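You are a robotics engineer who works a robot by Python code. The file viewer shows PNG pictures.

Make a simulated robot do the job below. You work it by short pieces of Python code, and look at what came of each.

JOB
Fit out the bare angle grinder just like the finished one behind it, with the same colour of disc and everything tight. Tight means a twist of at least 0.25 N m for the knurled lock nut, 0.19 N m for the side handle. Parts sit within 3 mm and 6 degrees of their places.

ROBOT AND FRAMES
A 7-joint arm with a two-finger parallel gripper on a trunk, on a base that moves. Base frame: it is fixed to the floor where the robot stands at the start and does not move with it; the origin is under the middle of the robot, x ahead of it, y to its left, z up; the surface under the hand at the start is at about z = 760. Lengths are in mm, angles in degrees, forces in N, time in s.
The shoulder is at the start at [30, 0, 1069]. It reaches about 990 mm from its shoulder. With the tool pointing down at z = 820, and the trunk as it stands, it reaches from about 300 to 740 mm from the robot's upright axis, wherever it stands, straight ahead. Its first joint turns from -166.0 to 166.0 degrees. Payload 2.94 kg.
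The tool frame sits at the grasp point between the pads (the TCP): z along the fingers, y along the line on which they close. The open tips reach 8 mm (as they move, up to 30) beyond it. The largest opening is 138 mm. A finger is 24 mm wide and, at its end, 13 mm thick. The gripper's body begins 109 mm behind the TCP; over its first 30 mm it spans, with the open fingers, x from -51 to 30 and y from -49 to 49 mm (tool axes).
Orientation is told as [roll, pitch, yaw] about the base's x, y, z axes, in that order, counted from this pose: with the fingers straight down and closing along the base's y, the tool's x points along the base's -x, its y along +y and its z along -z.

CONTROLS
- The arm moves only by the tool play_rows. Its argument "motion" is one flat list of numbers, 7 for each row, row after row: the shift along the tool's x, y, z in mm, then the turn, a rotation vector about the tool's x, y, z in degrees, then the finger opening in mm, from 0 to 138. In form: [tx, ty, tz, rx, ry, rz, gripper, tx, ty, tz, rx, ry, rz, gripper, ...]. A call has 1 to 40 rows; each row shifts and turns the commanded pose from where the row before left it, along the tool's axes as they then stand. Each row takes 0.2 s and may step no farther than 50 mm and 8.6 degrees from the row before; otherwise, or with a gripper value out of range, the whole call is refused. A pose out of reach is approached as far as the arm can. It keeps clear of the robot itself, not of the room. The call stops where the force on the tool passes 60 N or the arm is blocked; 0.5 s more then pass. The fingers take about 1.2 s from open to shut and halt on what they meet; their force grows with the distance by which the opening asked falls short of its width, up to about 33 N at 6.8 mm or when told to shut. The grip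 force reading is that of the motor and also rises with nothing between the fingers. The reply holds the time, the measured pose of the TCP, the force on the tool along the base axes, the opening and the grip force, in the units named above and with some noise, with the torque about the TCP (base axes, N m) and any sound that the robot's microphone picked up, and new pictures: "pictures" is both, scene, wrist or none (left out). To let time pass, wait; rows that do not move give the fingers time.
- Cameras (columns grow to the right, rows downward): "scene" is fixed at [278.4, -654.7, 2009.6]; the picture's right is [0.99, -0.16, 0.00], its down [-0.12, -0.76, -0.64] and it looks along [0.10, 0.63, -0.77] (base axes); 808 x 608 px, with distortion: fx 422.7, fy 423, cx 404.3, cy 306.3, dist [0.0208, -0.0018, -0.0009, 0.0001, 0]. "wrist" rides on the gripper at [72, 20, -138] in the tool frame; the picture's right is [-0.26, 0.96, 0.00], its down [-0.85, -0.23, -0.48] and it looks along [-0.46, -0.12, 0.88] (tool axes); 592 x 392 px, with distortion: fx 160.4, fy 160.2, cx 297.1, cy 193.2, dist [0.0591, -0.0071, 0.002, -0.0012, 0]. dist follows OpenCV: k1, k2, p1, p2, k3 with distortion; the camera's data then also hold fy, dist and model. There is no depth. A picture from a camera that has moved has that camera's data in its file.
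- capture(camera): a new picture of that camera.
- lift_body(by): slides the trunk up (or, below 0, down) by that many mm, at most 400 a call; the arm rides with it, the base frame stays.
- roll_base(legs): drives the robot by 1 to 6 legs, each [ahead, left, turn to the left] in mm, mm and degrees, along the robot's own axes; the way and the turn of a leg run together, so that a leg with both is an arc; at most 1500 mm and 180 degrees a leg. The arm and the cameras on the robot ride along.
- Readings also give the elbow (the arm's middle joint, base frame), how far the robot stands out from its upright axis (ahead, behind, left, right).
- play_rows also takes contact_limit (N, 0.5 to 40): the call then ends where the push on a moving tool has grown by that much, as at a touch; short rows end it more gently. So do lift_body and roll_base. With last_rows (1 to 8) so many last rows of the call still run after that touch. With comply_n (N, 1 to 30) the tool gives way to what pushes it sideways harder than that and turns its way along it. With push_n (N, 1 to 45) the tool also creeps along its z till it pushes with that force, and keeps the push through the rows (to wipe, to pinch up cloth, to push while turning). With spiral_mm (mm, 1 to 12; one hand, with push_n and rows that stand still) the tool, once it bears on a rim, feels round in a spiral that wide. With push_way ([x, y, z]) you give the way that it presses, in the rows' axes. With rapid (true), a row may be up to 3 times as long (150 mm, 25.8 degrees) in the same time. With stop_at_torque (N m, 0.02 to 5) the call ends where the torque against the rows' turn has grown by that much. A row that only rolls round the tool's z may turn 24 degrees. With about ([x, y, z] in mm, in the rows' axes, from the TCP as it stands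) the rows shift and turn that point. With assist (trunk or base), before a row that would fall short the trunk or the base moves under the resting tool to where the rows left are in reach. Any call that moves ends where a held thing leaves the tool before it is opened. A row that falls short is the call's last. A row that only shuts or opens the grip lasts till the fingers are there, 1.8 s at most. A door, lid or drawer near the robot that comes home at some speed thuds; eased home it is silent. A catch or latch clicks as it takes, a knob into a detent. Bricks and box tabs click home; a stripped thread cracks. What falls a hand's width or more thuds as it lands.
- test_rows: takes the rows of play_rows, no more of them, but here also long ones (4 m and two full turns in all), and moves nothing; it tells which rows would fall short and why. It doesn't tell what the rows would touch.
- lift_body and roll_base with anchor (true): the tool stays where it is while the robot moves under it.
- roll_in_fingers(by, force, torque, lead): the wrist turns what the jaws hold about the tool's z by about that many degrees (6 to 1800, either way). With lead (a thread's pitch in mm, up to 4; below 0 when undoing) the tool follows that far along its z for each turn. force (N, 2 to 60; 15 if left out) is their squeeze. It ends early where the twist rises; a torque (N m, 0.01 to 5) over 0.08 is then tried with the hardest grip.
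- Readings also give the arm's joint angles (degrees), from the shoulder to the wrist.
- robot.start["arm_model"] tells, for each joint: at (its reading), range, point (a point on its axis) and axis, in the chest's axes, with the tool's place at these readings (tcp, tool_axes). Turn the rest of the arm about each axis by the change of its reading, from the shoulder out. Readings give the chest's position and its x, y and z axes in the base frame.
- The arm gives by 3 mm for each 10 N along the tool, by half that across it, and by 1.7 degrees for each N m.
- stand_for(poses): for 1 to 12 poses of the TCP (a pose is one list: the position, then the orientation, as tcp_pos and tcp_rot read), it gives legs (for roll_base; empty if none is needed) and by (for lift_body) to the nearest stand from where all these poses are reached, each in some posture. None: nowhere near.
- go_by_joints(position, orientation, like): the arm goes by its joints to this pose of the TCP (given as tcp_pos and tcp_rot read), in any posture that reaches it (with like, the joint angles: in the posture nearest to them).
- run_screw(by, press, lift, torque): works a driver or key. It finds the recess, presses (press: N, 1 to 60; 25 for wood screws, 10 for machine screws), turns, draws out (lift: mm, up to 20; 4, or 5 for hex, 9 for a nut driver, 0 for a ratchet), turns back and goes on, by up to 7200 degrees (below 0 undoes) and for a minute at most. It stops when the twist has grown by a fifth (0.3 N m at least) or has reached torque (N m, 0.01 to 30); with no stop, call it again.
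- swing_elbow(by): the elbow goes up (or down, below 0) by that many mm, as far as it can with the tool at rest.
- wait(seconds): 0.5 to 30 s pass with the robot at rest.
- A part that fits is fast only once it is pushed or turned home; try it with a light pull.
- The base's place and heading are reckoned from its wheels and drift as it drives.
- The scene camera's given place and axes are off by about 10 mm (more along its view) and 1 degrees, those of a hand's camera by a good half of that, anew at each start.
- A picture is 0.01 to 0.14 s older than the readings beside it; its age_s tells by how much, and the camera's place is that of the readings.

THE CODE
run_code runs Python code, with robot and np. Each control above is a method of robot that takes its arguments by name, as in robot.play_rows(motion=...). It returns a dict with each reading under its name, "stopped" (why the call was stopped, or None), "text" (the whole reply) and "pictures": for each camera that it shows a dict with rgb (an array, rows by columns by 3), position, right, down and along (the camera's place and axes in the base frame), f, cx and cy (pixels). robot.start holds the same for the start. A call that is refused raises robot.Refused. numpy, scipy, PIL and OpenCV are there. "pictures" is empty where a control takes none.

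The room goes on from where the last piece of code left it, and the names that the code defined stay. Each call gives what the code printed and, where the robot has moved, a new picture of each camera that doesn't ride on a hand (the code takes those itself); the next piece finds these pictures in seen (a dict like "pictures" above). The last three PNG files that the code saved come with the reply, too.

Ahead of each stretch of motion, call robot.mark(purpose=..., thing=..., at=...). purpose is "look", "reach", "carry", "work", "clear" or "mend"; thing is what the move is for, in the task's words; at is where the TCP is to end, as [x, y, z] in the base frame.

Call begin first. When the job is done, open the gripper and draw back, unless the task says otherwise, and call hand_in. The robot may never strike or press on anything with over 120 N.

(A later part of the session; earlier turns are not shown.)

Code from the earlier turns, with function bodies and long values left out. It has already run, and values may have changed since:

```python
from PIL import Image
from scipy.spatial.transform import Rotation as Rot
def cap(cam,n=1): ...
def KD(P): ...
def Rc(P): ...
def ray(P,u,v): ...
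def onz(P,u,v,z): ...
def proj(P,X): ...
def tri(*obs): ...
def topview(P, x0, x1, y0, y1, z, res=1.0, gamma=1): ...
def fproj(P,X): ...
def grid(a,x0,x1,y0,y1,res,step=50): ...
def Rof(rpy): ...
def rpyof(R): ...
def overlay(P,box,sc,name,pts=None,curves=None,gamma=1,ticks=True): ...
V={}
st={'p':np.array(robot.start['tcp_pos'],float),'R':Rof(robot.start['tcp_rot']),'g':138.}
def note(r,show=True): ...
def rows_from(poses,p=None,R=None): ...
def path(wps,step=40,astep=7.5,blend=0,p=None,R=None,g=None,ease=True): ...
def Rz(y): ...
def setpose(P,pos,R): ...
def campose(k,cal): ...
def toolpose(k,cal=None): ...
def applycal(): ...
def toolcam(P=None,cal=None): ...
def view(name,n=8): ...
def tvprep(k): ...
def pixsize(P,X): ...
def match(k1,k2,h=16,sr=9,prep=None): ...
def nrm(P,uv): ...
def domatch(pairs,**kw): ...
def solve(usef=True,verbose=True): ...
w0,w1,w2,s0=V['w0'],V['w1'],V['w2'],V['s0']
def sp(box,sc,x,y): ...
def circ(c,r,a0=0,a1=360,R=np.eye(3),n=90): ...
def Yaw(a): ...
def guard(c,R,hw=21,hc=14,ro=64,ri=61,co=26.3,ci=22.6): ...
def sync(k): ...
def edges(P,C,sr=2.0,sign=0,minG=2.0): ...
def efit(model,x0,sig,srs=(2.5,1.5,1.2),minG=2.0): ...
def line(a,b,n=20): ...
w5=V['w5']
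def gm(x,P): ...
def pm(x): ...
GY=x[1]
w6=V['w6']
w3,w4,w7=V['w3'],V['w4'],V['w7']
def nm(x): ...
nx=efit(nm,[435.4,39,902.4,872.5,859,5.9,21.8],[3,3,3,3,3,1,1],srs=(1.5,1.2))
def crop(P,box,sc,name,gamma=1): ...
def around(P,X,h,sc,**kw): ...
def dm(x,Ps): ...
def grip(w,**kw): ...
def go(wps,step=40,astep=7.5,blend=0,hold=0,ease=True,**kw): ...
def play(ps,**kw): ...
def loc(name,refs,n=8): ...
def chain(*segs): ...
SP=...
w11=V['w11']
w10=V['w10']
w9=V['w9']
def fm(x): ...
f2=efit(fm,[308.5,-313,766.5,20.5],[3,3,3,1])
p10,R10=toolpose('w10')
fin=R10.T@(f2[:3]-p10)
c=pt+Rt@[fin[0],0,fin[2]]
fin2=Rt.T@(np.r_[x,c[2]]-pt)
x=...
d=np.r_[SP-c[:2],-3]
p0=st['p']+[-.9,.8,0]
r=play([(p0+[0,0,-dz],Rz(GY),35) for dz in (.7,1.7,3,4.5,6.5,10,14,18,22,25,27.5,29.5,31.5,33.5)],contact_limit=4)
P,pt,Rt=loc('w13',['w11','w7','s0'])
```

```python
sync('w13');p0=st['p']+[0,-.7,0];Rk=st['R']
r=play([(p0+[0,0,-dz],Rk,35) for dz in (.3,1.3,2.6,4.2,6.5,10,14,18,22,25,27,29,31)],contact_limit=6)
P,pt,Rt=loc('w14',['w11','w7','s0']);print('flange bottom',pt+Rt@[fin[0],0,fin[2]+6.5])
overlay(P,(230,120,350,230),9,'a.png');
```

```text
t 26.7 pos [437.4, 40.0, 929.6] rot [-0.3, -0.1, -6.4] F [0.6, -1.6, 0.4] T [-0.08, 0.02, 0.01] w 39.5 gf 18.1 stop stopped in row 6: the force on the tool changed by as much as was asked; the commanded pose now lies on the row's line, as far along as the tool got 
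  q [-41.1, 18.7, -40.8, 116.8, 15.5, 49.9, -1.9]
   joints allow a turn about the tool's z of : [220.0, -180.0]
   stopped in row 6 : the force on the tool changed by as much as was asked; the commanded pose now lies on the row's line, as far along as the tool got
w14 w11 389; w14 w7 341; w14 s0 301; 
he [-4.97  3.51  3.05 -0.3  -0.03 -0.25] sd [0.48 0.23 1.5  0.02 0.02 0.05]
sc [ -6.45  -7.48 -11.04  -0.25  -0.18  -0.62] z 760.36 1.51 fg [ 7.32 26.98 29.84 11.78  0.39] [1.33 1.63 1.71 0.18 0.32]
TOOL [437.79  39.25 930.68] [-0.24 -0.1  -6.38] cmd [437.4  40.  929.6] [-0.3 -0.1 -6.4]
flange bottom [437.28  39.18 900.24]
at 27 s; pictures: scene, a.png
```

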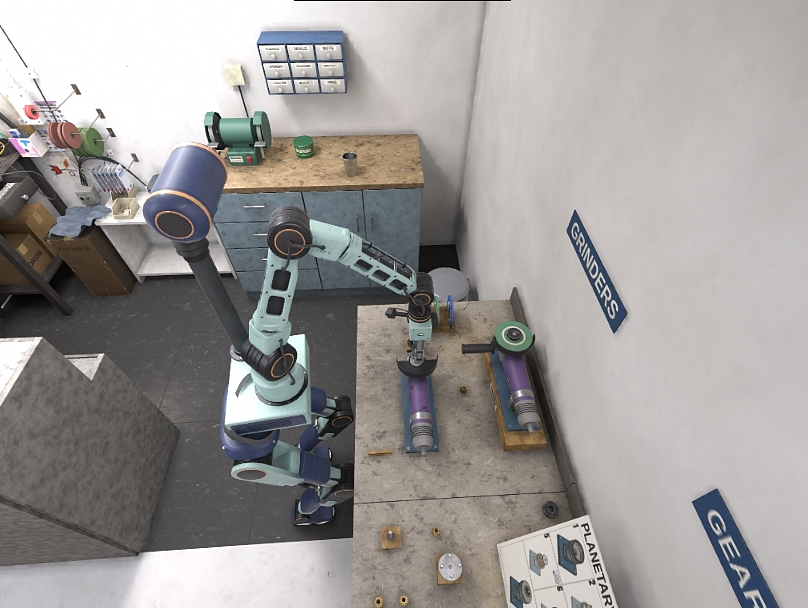

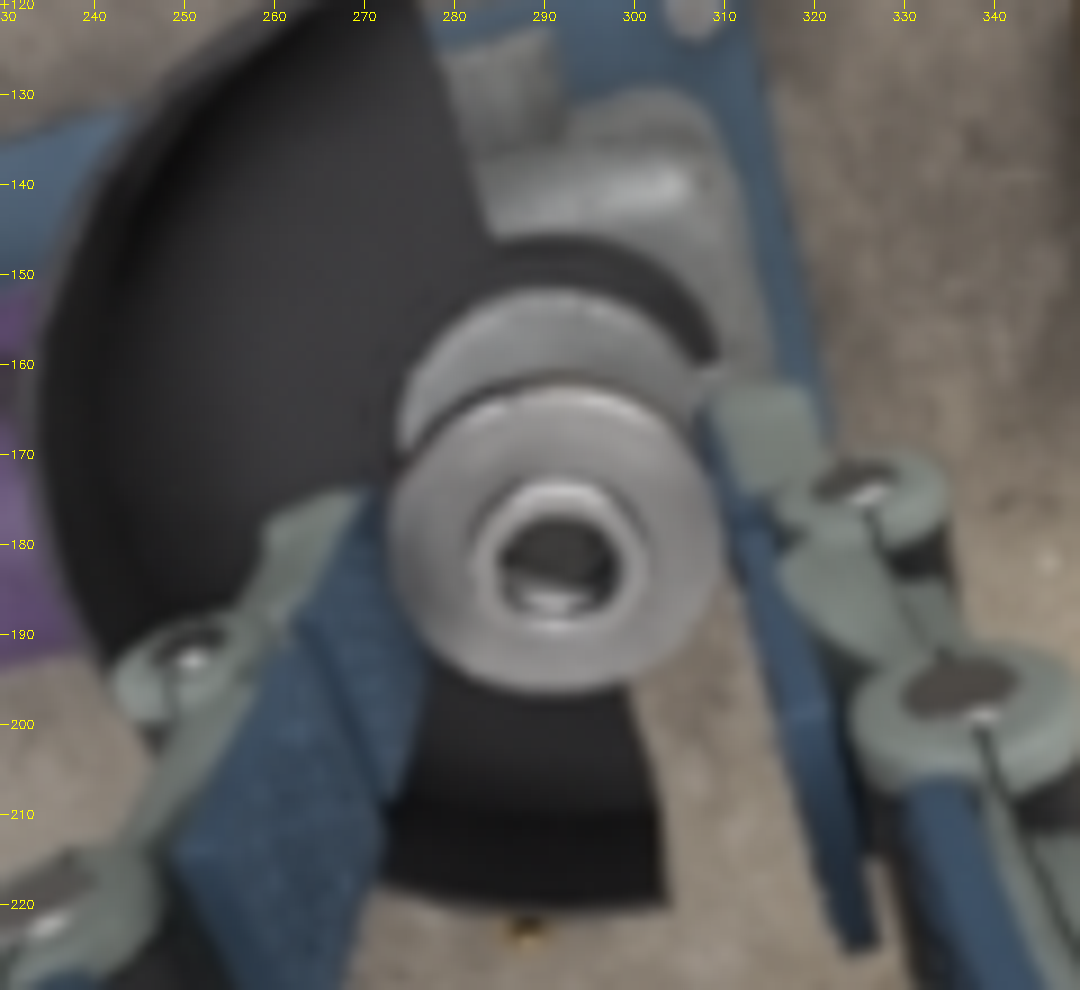

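```python
w13,w14=V['w13'],V['w14']
def flm(x,P,rb=11,ri=6.9,hb=4.2):
    R=Rot.from_euler('xy',x[3:5],degrees=True).as_matrix();c=x[:3];z=R[:,2]
    return [(P,circ(c,20.4,-80,70,R,40)),(P,circ(c,20.4,135,250,R,30),-1),(P,circ(c+hb*z,ri,60,300,R,30),1)]
ims=[]
for k in ('w12','w13','w14'):
    p_,R_=toolpose(k);c=p_+R_@[.4,0,23.9]
    x=efit(lambda x:flm(x,V[k]),[*c,0,0],[1.5,1,1,2,10],srs=(1.5,1.2),minG=1);print(k,R_.T@(x[:3]-p_))
    ims.append(overlay(V[k],(266,150,316,205),11,'/tmp/t.bmp',curves=[m[1] for m in flm(x,V[k])]+[circ([*SP,902.4],5.9)]))
Image.fromarray(np.hstack(ims)).save('a.png')
Image.fromarray(np.hstack([overlay(V[k],(276,166,306,196),18,'/tmp/t.bmp',gamma=.6) for k in('w12','w13','w14')])).save('b.png')
```

```text
fit [436.38  38.59 910.88   0.11  -8.22] sd [0.34 0.26 0.85 1.75 2.27] n 56 med 0.1
w12 [ 1.39 -0.04 24.27]
fit [435.13  39.63 907.69  -0.2   -8.14] sd [0.33 0.25 0.85 1.73 2.13] n 59 med 0.13
w13 [ 1.45  0.   24.27]
fit [436.18  39.64 906.54  -1.72  -2.5 ] sd [0.33 0.29 0.86 1.57 1.53] n 63 med 0.15
w14 [ 1.69  0.31 24.14]
at 27 s; pictures: a.png, b.png
```

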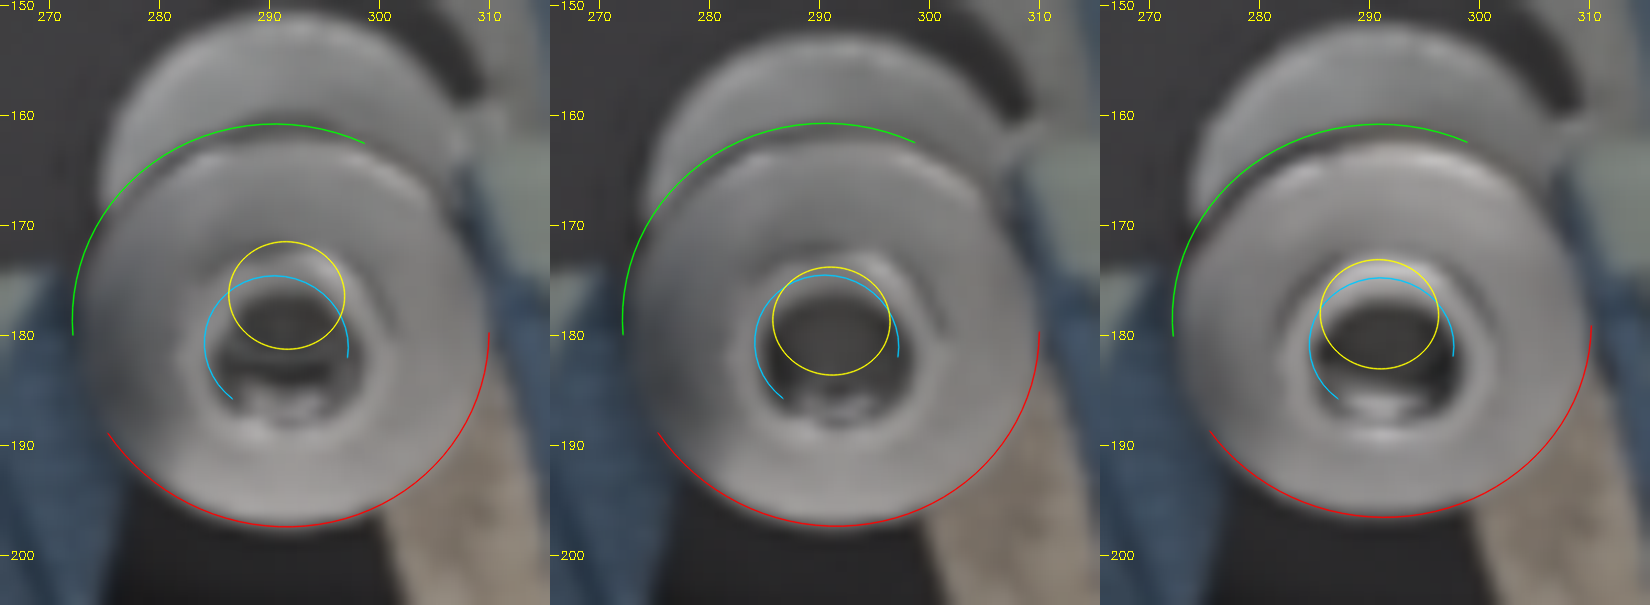

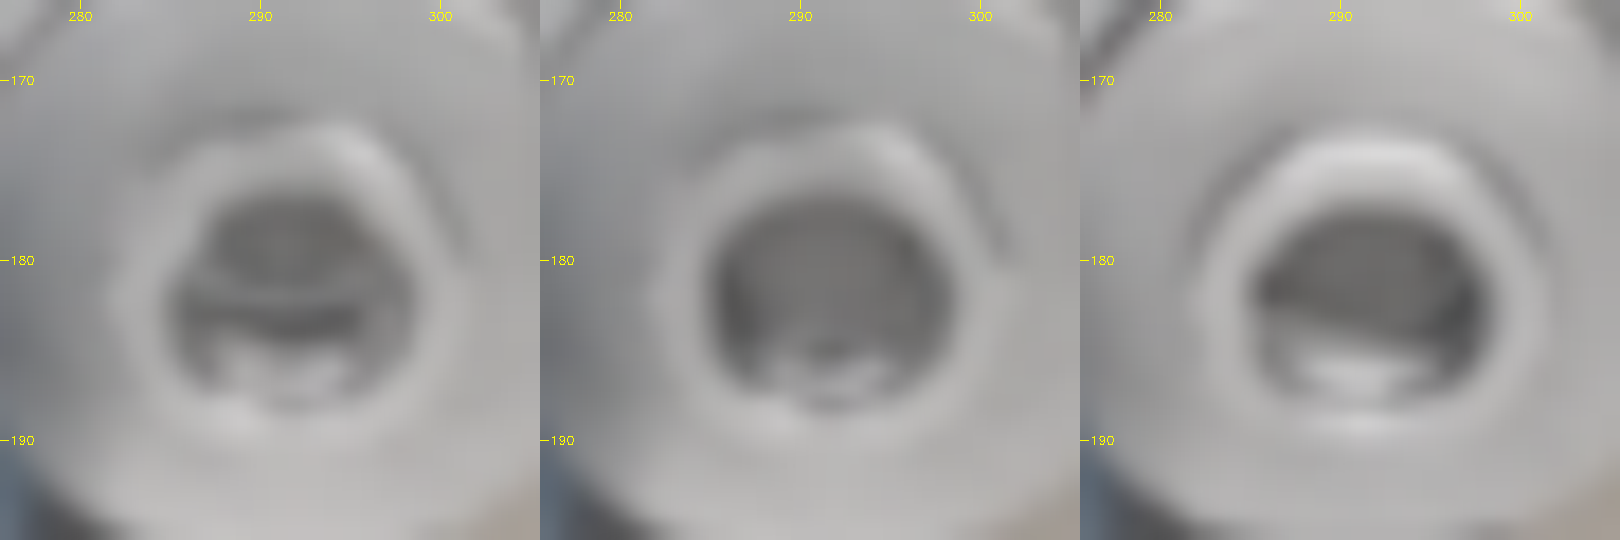

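```python
def flm(x,P,ri=6.9,hb=4.0):
    R=Rot.from_euler('xy',x[3:5],degrees=True).as_matrix();c=x[:3];z=R[:,2]
    return [(P,circ(c,20.45,-80,30,R,40),1),(P,circ(c,20.45,130,260,R,40),1),(P,circ(c+hb*z,x[5],75,285,R,30),-1)]
ims=[]
for k in ('w10','w13','w14'):
    p_,R_=toolpose(k);c=p_+R_@[.4,2.2*(k=='w10'),23.9]
    x=efit(lambda x:flm(x,V[k]),[*c,0,0,6.6],[1.5,1,1,2,10,.3],srs=(1.5,1.2),minG=1);print(k,R_.T@(x[:3]-p_))
    ims.append(overlay(V[k],(266,150,316,205),11,'/tmp/t.bmp',curves=[m[1] for m in flm(x,V[k])]+[circ([*SP,902.4],5.9)]))
Image.fromarray(np.hstack(ims)).save('a.png')
for k in ('w12','w13','w14'):
    x=efit(lambda x:[(V[k],circ([x[0],x[1],872.5],21.55,110,250,n=30),1),(V[k],circ([x[0],x[1],872.5],26.4,105,170,n=20),-1),(V[k],circ([x[0],x[1],893.3],64.1,-35,-12,n=20),-1)],SP,[2,2],srs=(1.2,1.2))
nx=efit(nm,nx,[3,3,3,3,3,1,1],srs=(1.2,1.2))
```

```text
fit [ 308.33 -312.53  766.74   -0.61    0.65    6.96] sd [0.31 0.22 0.8  1.01 1.03 0.16] n 110 med 0.1
w10 [ 0.52  2.27 24.08]
fit [436.38  39.86 907.76  -0.83  -0.51   7.01] sd [0.32 0.23 0.82 1.06 1.12 0.15] n 109 med 0.11
w13 [ 0.24  0.36 24.2 ]
fit [437.51  39.59 906.63  -1.2    4.92   6.88] sd [0.31 0.23 0.81 0.95 0.88 0.15] n 110 med 0.1
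w14 [ 0.35  0.41 24.06]
fit [436.06  38.88] sd [0.18 0.24] n 45 med 0.11
fit [436.07  38.65] sd [0.19 0.26] n 45 med 0.2
fit [436.06  38.77] sd [0.19 0.27] n 43 med 0.2
fit [436.1   39.23 902.67 872.83 859.3    5.88  21.52] sd [0.15 0.12 0.26 0.23 0.24 0.12 0.1 ] n 212 med 0.11
at 27 s; pictures: a.png
```

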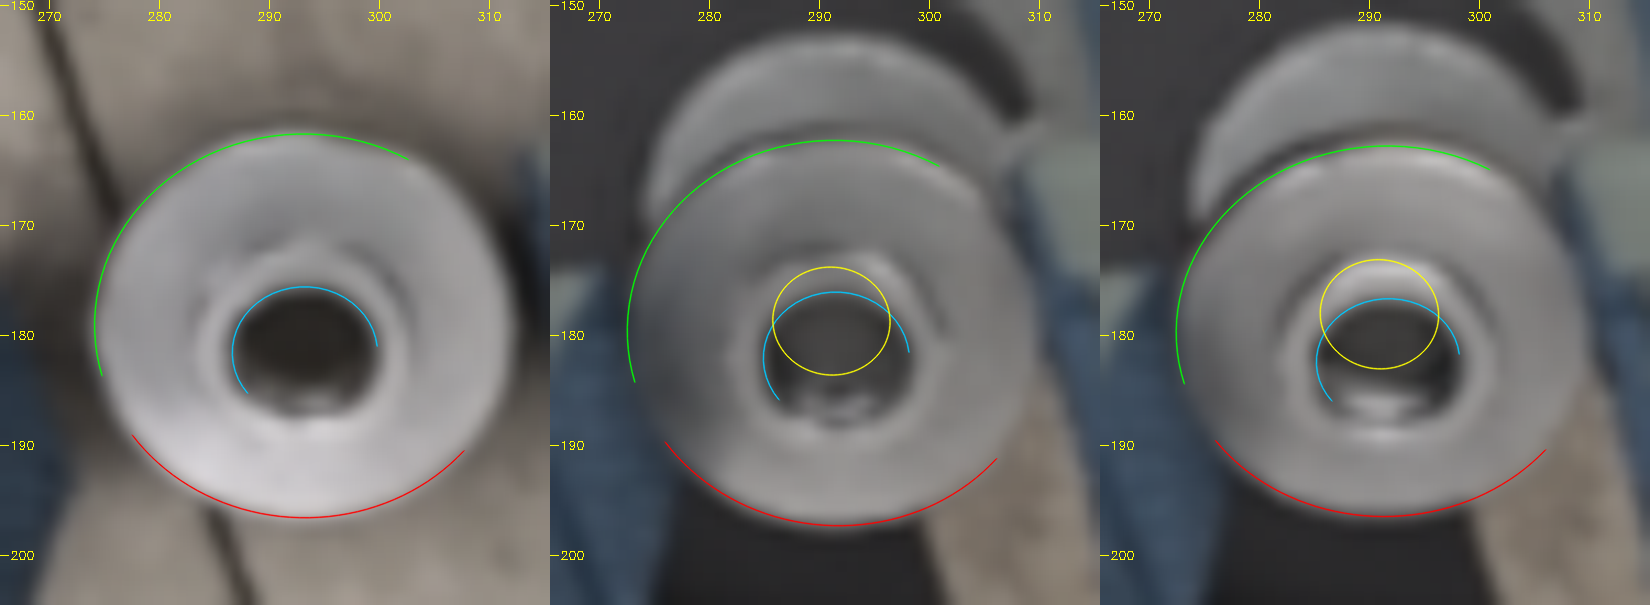

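```python
sync('w14');p0=st['p']+[-1.5,-1.0,0];Rk=st['R']
r=play([(p0+[0,0,-dz],Rk,35) for dz in (-.3,0.3,1.3,2.6,4.2,6.5,10,14,18,21,24,26,28,30)],contact_limit=5)
P,pt,Rt=loc('w15',['w11','w7','s0']);print('flange bottom',pt+Rt@[fin[0],0,fin[2]+6.5])
overlay(P,(230,120,350,230),9,'a.png');
```

```text
t 29.0 pos [436.3, 38.8, 921.9] rot [-0.3, -0.3, -6.3] F [-0.5, -0.9, -2.4] T [-0.06, -0.02, -0.02] w 39.5 gf 17.6 stop stopped in row 9: the force on the tool changed by as much as was asked; the commanded pose now lies on the row's line, as far along as the tool got 
  q [-40.6, 19.1, -40.3, 117.8, 16.0, 48.3, -2.5]
   joints allow a turn about the tool's z of : [220.0, -180.0]
   stopped in row 9 : the force on the tool changed by as much as was asked; the commanded pose now lies on the row's line, as far along as the tool got
w15 w11 376; w15 w7 330; w15 s0 293; 
he [-4.98  3.52  3.02 -0.3  -0.03 -0.24] sd [0.48 0.23 1.5  0.02 0.02 0.05]
sc [ -6.53  -7.46 -11.08  -0.25  -0.18  -0.63] z 760.43 1.51 fg [ 7.31 26.98 29.84 11.78  0.39] [1.33 1.63 1.71 0.18 0.32]
TOOL [436.44  38.63 922.3 ] [-0.25 -0.38 -6.25] cmd [436.3  38.8 921.9] [-0.3 -0.3 -6.3]
flange bottom [436.08  38.54 891.86]
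at 29 s; pictures: scene, a.png
```

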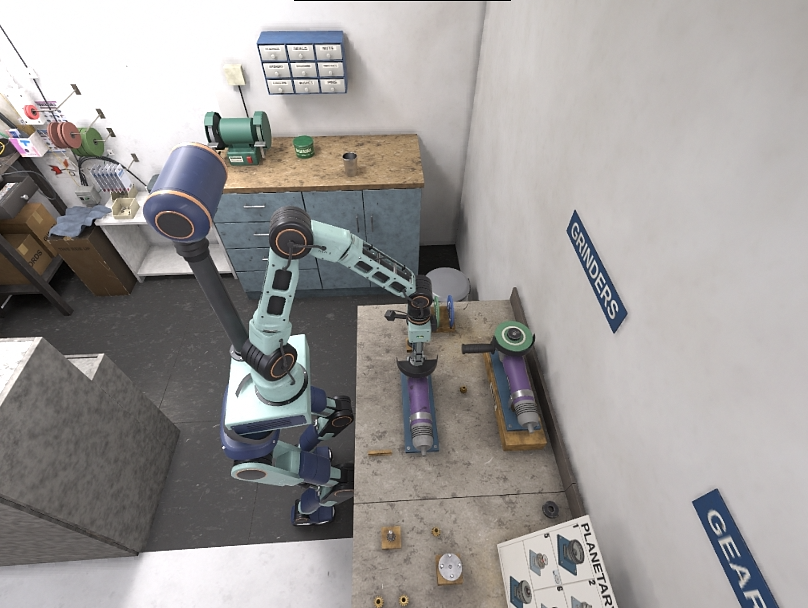

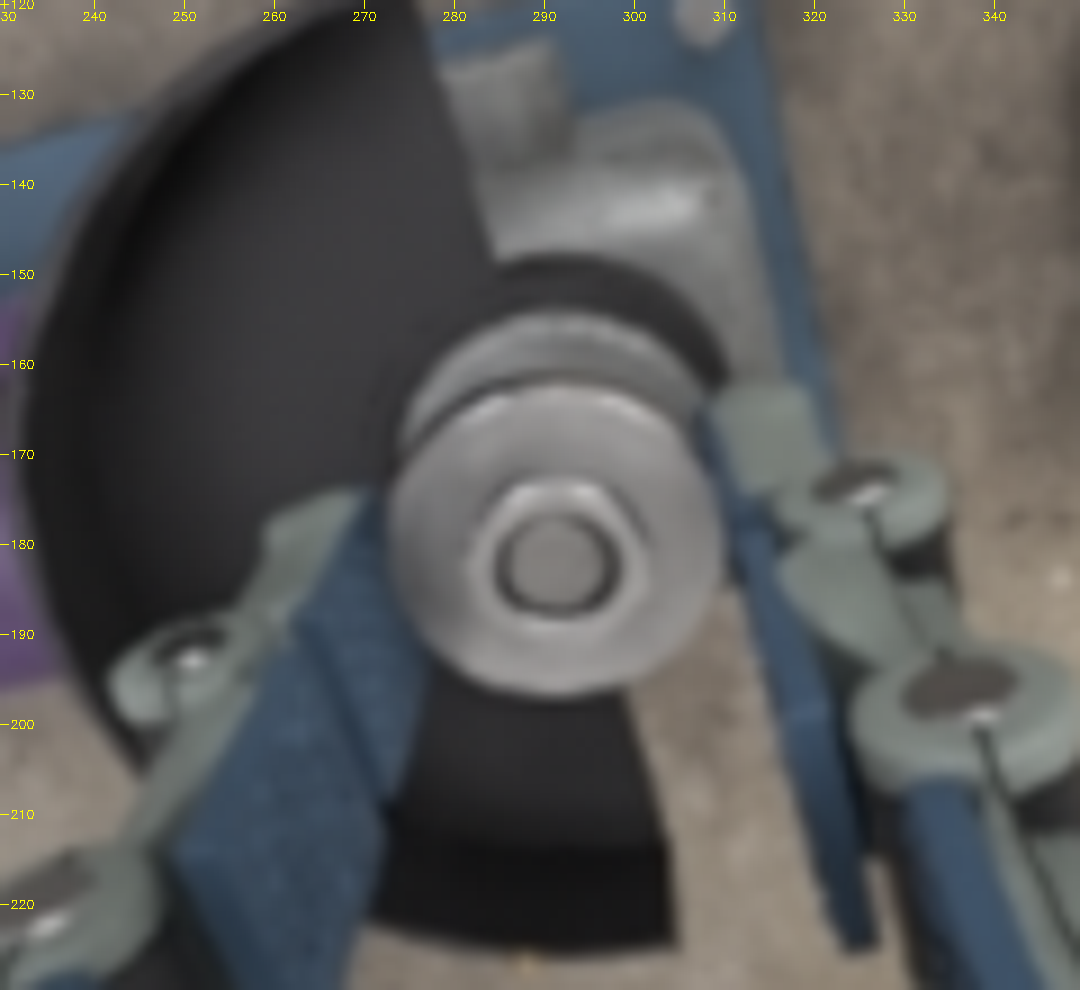

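```python
sync('w15');p0=st['p']+[-.4,-.5,0];Rk=st['R']
r=play([(p0+[0,0,-dz],Rk,35) for dz in (1.5,4,6.5,9,11.5,14,16,18,20,22)],contact_limit=10)
P,pt,Rt=loc('w16',['w11','w7','s0']);print('flange bottom',pt+Rt@[fin[0],0,fin[2]+6.5])
overlay(P,(230,120,350,230),9,'a.png');
```

```text
t 31.4 pos [435.7, 37.9, 908.1] rot [-0.2, -0.2, -6.4] F [1.2, 0.5, -0.1] T [-0.02, -0.02, 0.01] w 39.5 gf 17.5 stop stopped in row 10: the force on the tool changed by as much as was asked; the commanded pose now lies on the row's line, as far along as the tool got 
  q [-39.2, 20.5, -39.0, 118.5, 17.7, 46.3, -4.0]
   joints allow a turn about the tool's z of : [210.0, -190.0]
   stopped in row 10 : the force on the tool changed by as much as was asked; the commanded pose now lies on the row's line, as far along as the tool got
w16 w11 357; w16 w7 327; w16 s0 279; 
he [-4.99  3.54  2.97 -0.3  -0.02 -0.21] sd [0.48 0.23 1.5  0.02 0.02 0.05]
sc [ -6.72  -7.54 -10.79  -0.25  -0.18  -0.66] z 760.46 1.51 fg [ 7.28 26.97 29.84 11.78  0.4 ] [1.33 1.63 1.71 0.18 0.32]
TOOL [436.44  38.42 908.68] [-0.01 -0.31 -6.34] cmd [435.7  37.9 908.1] [-0.2 -0.2 -6.4]
flange bottom [436.06  38.46 878.24]
at 31 s; pictures: scene, a.png
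```

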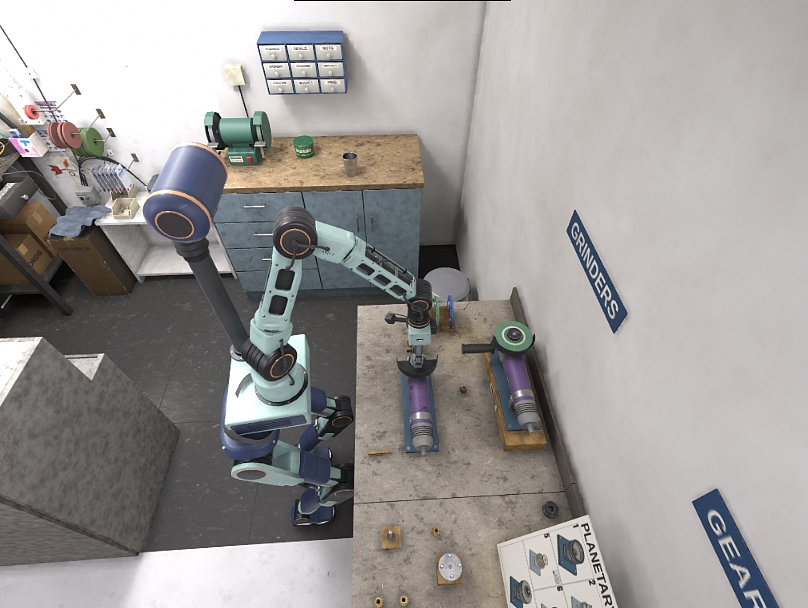

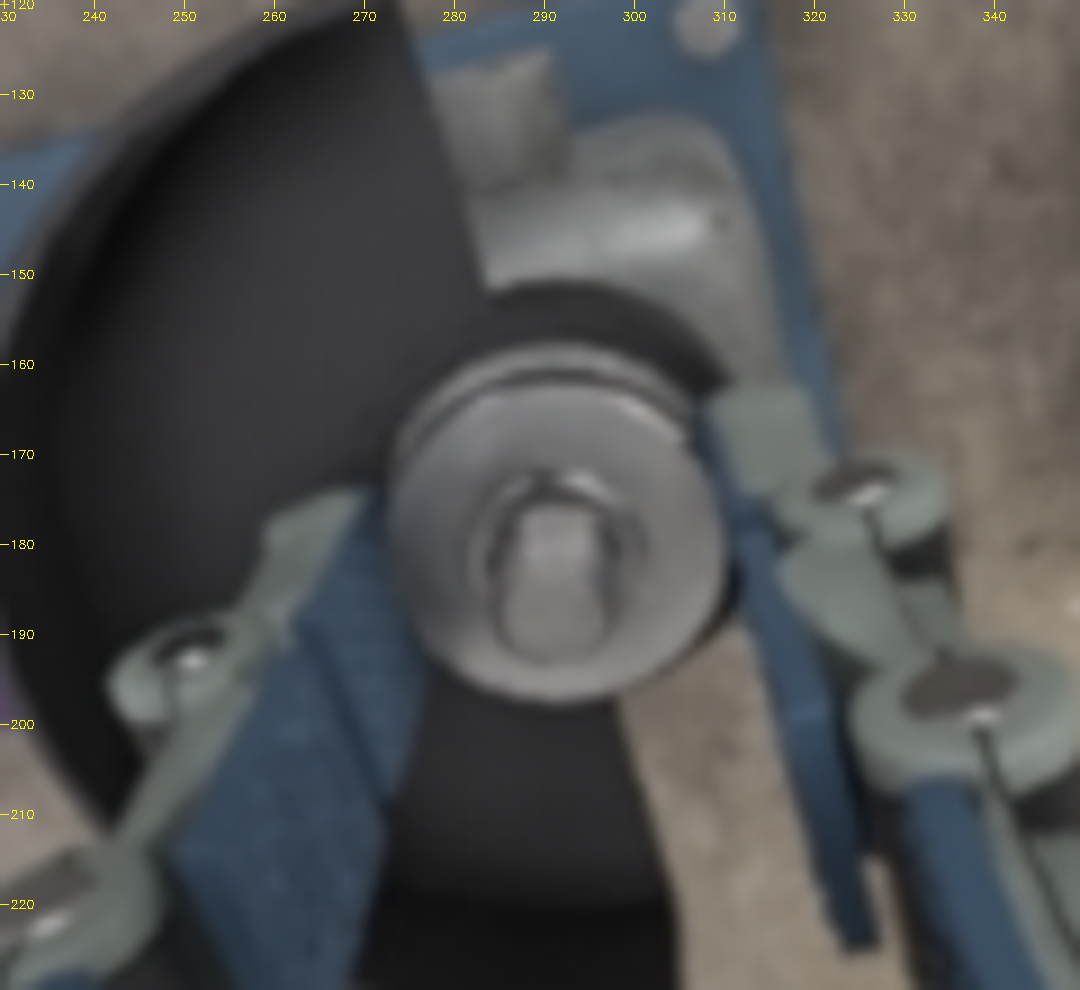

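```python
nx=efit(nm,nx,[3,3,3,3,3,1,1],srs=(1.2,1.2))
C=[circ([*nx[:2],872.8],10),circ([*nx[:2],877.8],10),circ([*nx[:2],877.8],6),circ([*nx[:2],nx[2]],6)]
Image.fromarray(np.vstack([np.hstack([overlay(w1,(480,190,535,228),14,'/tmp/t.bmp',curves=c) for c in (None,C)]),np.hstack([overlay(w7,(322,147,377,185),14,'/tmp/t.bmp',curves=c) for c in (None,C)])])).save('a.png')
w11=V['w11']
def DR(yaw,lean): return Yaw(yaw)@Rot.from_euler('y',-90+lean,degrees=True).as_matrix()
def dm(x,Ps):
    R=DR(x[3],x[4])
    return sum([[(P,circ(x[:3]-R[:,2]*x[8],x[5],-45,45,R,30)),(P,circ(x[:3],x[5],70,110,R,15)),(P,circ(x[:3],x[6],0,360,R,50),1),(P,circ(x[:3],x[7],0,360,R,50),-1)] for P in Ps],[])
print(tri((w5,476,157.5),(w11,450,170.3),(w7,525,167)))
dx=efit(lambda x:dm(x,(w5,w6,w11,V['w16'])),[547,259,827,-6.4,0,57.5,31,27,6],[5,5,5,3,3,1,2,2,1],srs=(4,2.5,1.5,1.2))
overlay(w11,(390,110,540,230),8,'b.png',curves=[m[1] for m in dm(dx,[w11])]);
```

```text
fit [436.31  39.19 902.78 872.95 859.42   5.88  21.53] sd [0.15 0.12 0.26 0.23 0.24 0.12 0.1 ] n 212 med 0.11
(array([547.14, 260.24, 823.82]), [0.5, 0.7, 0.2])
fit [548.27 261.46 821.42  -6.67   0.05  56.94  35.96  29.46   5.93] sd [0.42 0.51 0.56 0.12 0.19 0.19 0.13 0.12 0.23] n 541 med 0.1
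at 31 s; pictures: a.png, b.png
```

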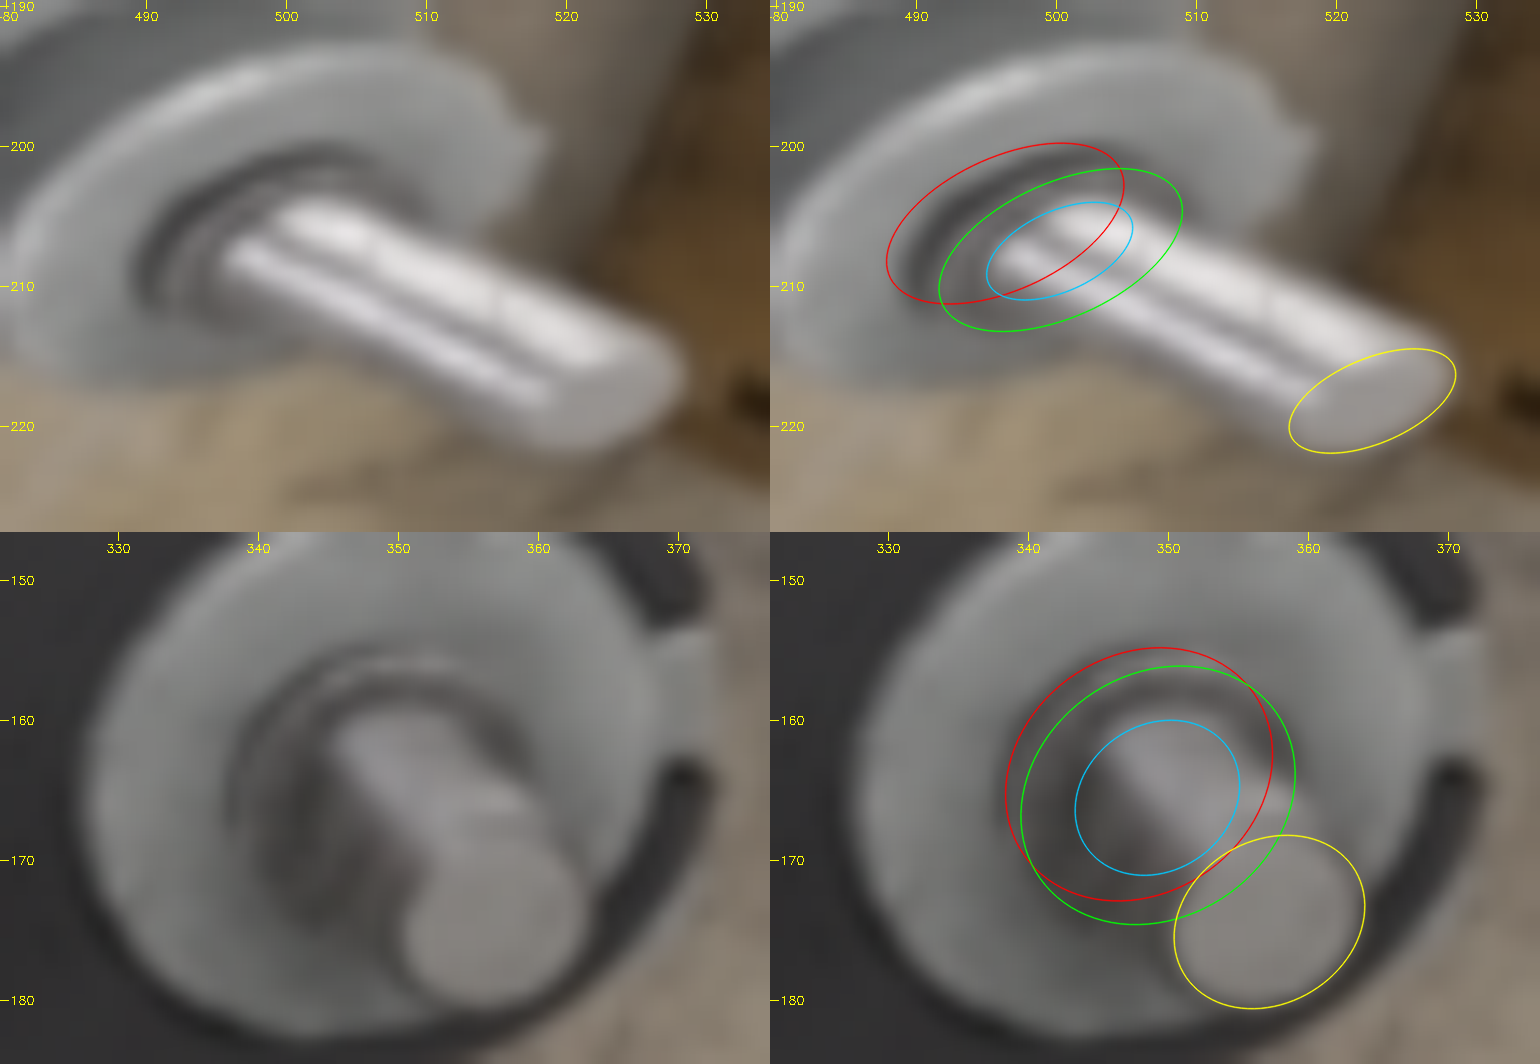

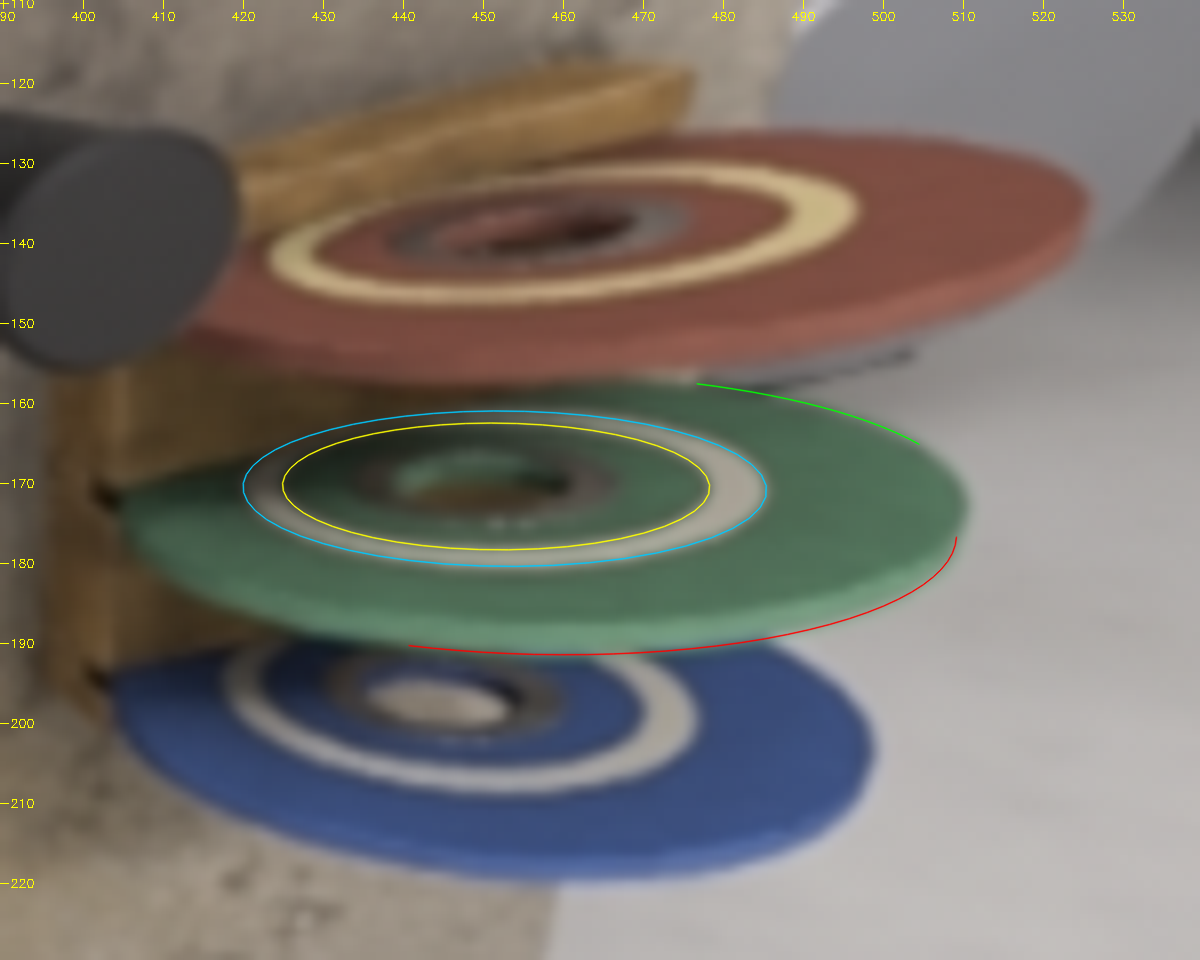

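```python
SP=np.array([436.15,38.7])
def Rh(a,yup):
    z=np.array([np.cos(np.radians(a)),np.sin(np.radians(a)),0]);y=np.array([0,0,1.*yup]);return np.c_[np.cross(y,z),y,z]
DC=dx[:3]-DR(dx[3],0)[:,2]*3
sync('w16')
for yaw,yup,name in ((83.3,1,'ring up, cam above'),(-96.7,-1,'ring up, cam below'),(83.3,-1,'flip, cam below'),(-96.7,1,'flip, cam above')):
    Rg=Rz(yaw);Rp=Rh(-48,yup);pp=np.r_[SP,887.5]-67*Rp[:,2]
    ps=[([436,39,960],st['R'],50),(DC+[0,0,130],Rg,24),(DC+[0,0,67],Rg,24),(DC+[0,0,210],Rg,0),(pp+[0,0,80],Rp,0),(pp,Rp,0),(pp-50*Rp[:,2],Rp,20)]
    print(name,robot.test_rows(motion=rows_from(ps))['text'])
def hm(x):
    return [(P,circ(x[:3],x[3],-20,170,n=30),-1) for P in (w5,w6,w7,w11,V['w16'])]
print(tri((w5,443.5,125.5),(w7,504,127.5),(w11,403.5,141)))
hx=efit(hm,[*tri((w5,443.5,125.5),(w7,504,127.5),(w11,403.5,141))[0],16],[5,5,5,2])
```

```text
ring up, cam above every row is in reach
ring up, cam below every row is in reach
flip, cam below every row is in reach
flip, cam above would fall short: row 5, 6, 7 (row 5: the arm would meet the robot's body; short by 74.0 mm and 29.0 degrees; another posture of the arm reaches the last pose; with assist the robot looks for a place from which the rows are in reach)
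(array([449.13, 166.49, 883.57]), [0.3, 0.2, 0.1])
fit [450.48 167.28 881.13  16.88] sd [0.23 0.38 0.44 0.15] n 128 med 0.19
at 31 s; pictures: scene
```

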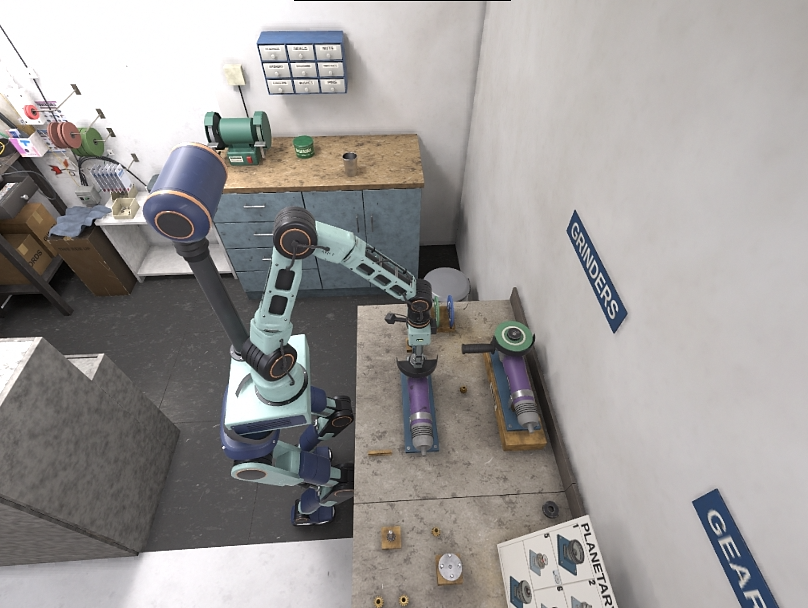

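```python
sync('w16')
robot.mark(purpose='clear',thing='inner flange',at=[436,39,950])
grip(50)
Rg=Rz(90+dx[3])
robot.mark(purpose='reach',thing='green disc',at=list(DC+[0,0,67]))
play(chain(([([436.4,38.4,958],None,50),(DC+[0,0,135],Rg,24)],dict(step=35,astep=8,blend=20)),([(DC+[0,0,98],None,24)],dict(step=18))))
P,pt,Rt=loc('w17',['w11','w5','s0'])
dx=efit(lambda x:dm(x,(w5,w6,w11,V['w16'])),dx,[5,5,5,3,3,1,2,2,1],srs=(1.5,1.2));R_=DR(dx[3],dx[4])
overlay(P,(0,0,592,392),2.5,'a.png');
overlay(P,(240,100,340,230),8,'b.png',curves=[circ(dx[:3],57.3,R=R_),circ(dx[:3]-6*R_[:,2],57.3,R=R_)]);
```

```text
t 32.0 pos [434.6, 39.1, 908.2] rot [0.0, 0.2, -6.4] F [0.1, -0.6, -0.2] T [-0.03, 0.04, 0.02] w 49.8 gf 0.0 stop None 
  q [-39.0, 20.8, -38.9, 118.3, 17.8, 47.0, -4.1]
   mean force : [-0.17, -0.05, -0.03]
   joints allow a turn about the tool's z of : [210.0, -190.0]
t 35.9 pos [551.2, 261.5, 918.0] rot [0.6, 0.1, 83.2] F [-0.1, 0.0, -0.6] T [0.02, 0.01, 0.0] w 24.1 gf 0.1 stop None 
  q [-35.3, 40.9, -14.0, 77.3, 10.4, 63.5, -63.3]
   joints allow a turn about the tool's z of : [260.0, -140.0]
w17 w11 90; w17 w5 97; w17 s0 111; 
he [-5.15  3.69  3.22 -0.3  -0.03 -0.17] sd [0.32 0.2  1.42 0.02 0.02 0.04]
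sc [ -6.88  -7.63 -10.47  -0.26  -0.18  -0.69] z 760.07 1.44 fg [ 7.32 27.01 29.83 11.75  0.33] [1.33 1.58 1.64 0.17 0.26]
TOOL [551.15 260.25 918.86] [ 0.61  0.1  83.15] cmd [551.25 261.11 919.42] [ 0.    0.   83.33]
fit [548.97 261.76 820.89  -6.72   0.04  56.99  36.02  29.52   5.98] sd [0.42 0.52 0.56 0.12 0.19 0.19 0.14 0.12 0.23] n 541 med 0.11
at 36 s; pictures: scene, a.png, b.png
```

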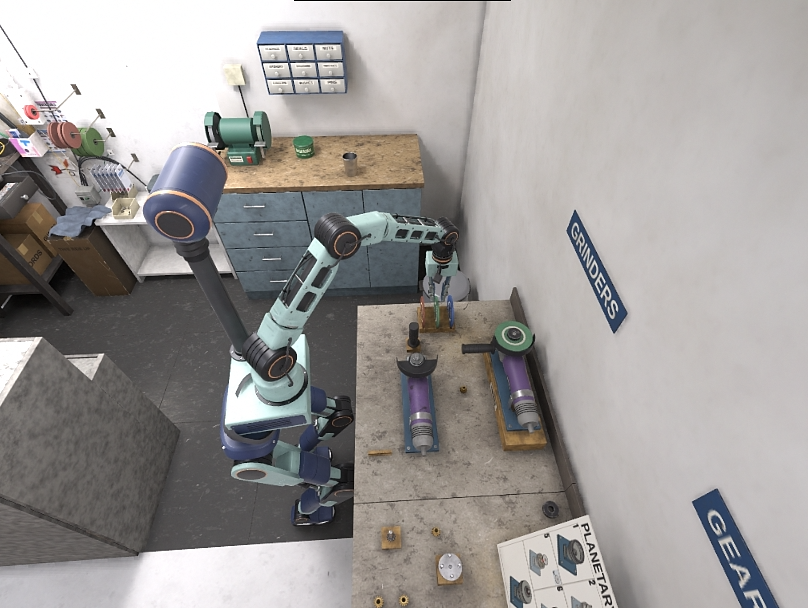

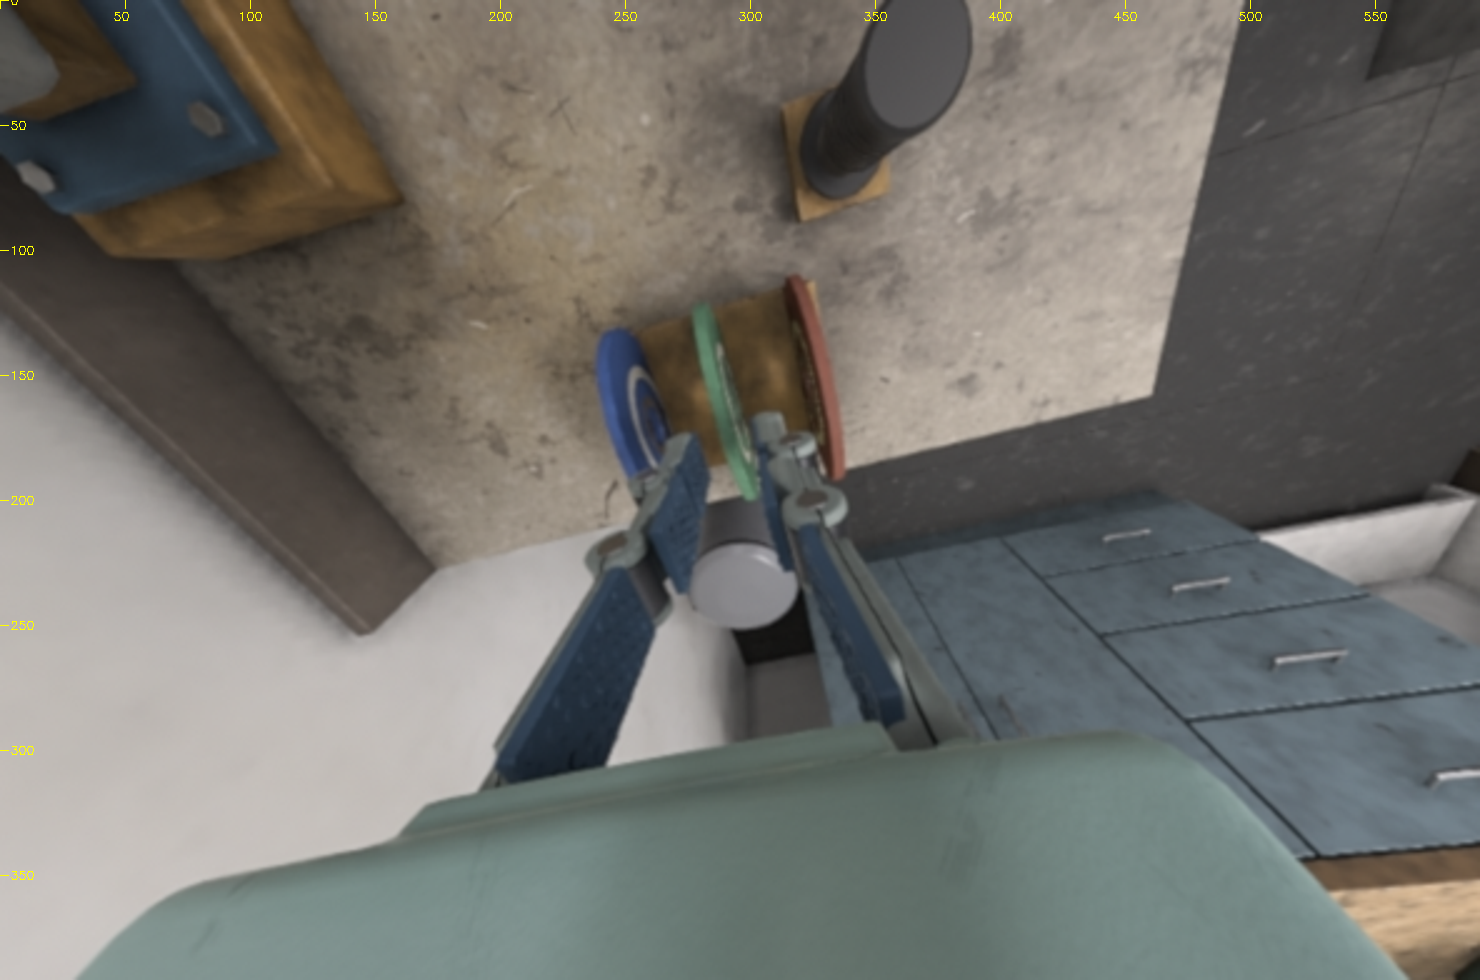

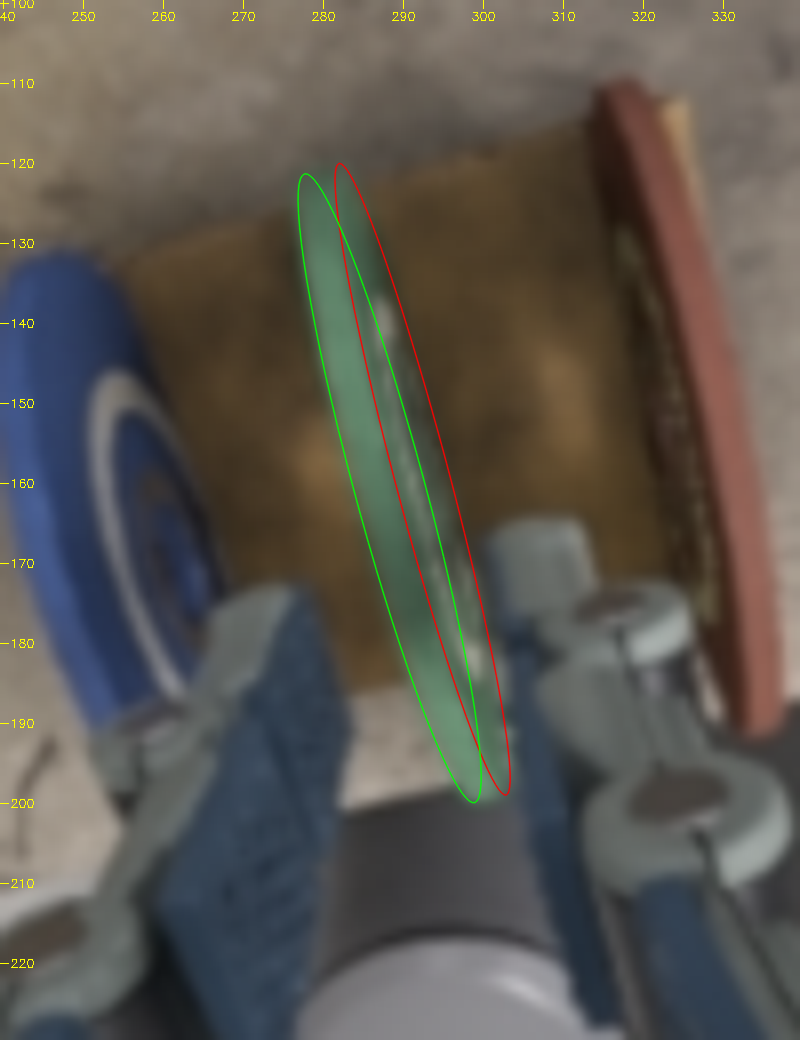

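```python
w17=V['w17']
def dm2(x):
    R=DR(x[3],x[4])
    return dm(x,(w5,w6,w11,V['w16']))+[(w17,circ(x[:3]-R[:,2]*x[8],x[5],-85,50,R,60))]
dx=efit(dm2,dx,[5,5,5,3,3,1,2,2,1],srs=(1.5,1.2));DC=dx[:3]-DR(dx[3],0)[:,2]*3;print(DC)
off=pt-st['p'];Rg=Rz(90+dx[3])
go([(DC+[0,0,67.5]-.6*off,Rg,18)],step=11)
P,pt,Rt=loc('w18',['w17','w5','s0']);print('disc in tool',Rt.T@(DC-pt))
if abs((Rt.T@(DC-pt))[1])<1.5:
    grip(0)
    P,pt,Rt=loc('w19',['w17','w18','s0']);print('disc in tool',Rt.T@(DC-pt))
R_=DR(dx[3],dx[4])
overlay(P,(240,100,340,230),8,'b.png',curves=[circ(dx[:3],57.3,R=R_),circ(dx[:3]-6*R_[:,2],57.3,R=R_)]);
```

```text
fit [549.13 261.94 820.68  -6.72  -0.02  57.04  36.06  29.55   6.04] sd [0.23 0.27 0.31 0.11 0.18 0.17 0.12 0.11 0.2 ] n 600 med 0.11
[552.11 261.59 820.68]
t 37.2 pos [550.3, 261.9, 886.4] rot [0.5, 0.0, 83.1] F [0.2, 0.6, -0.1] T [-0.04, -0.04, 0.0] w 19.0 gf 0.0 stop None 
  q [-35.0, 43.1, -13.2, 78.9, 10.7, 59.7, -63.4]
   joints allow a turn about the tool's z of : [260.0, -150.0]
w18 w17 125; w18 w5 94; w18 s0 99; 
he [-4.95  3.8   2.97 -0.3  -0.03 -0.17] sd [0.27 0.18 1.4  0.02 0.02 0.04]
sc [-7.11 -7.59 -9.93 -0.26 -0.18 -0.7 ] z 760.22 1.43 fg [ 7.38 27.28 30.15 11.77  0.44] [1.33 1.57 1.63 0.17 0.24]
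TOOL [550.6  262.09 887.18] [ 0.56  0.06 83.15] cmd [552.17 262.11 888.52] [ 0.    0.   83.28]
disc in tool [ 0.25 -2.21 66.49]
at 37 s; pictures: scene, b.png
```

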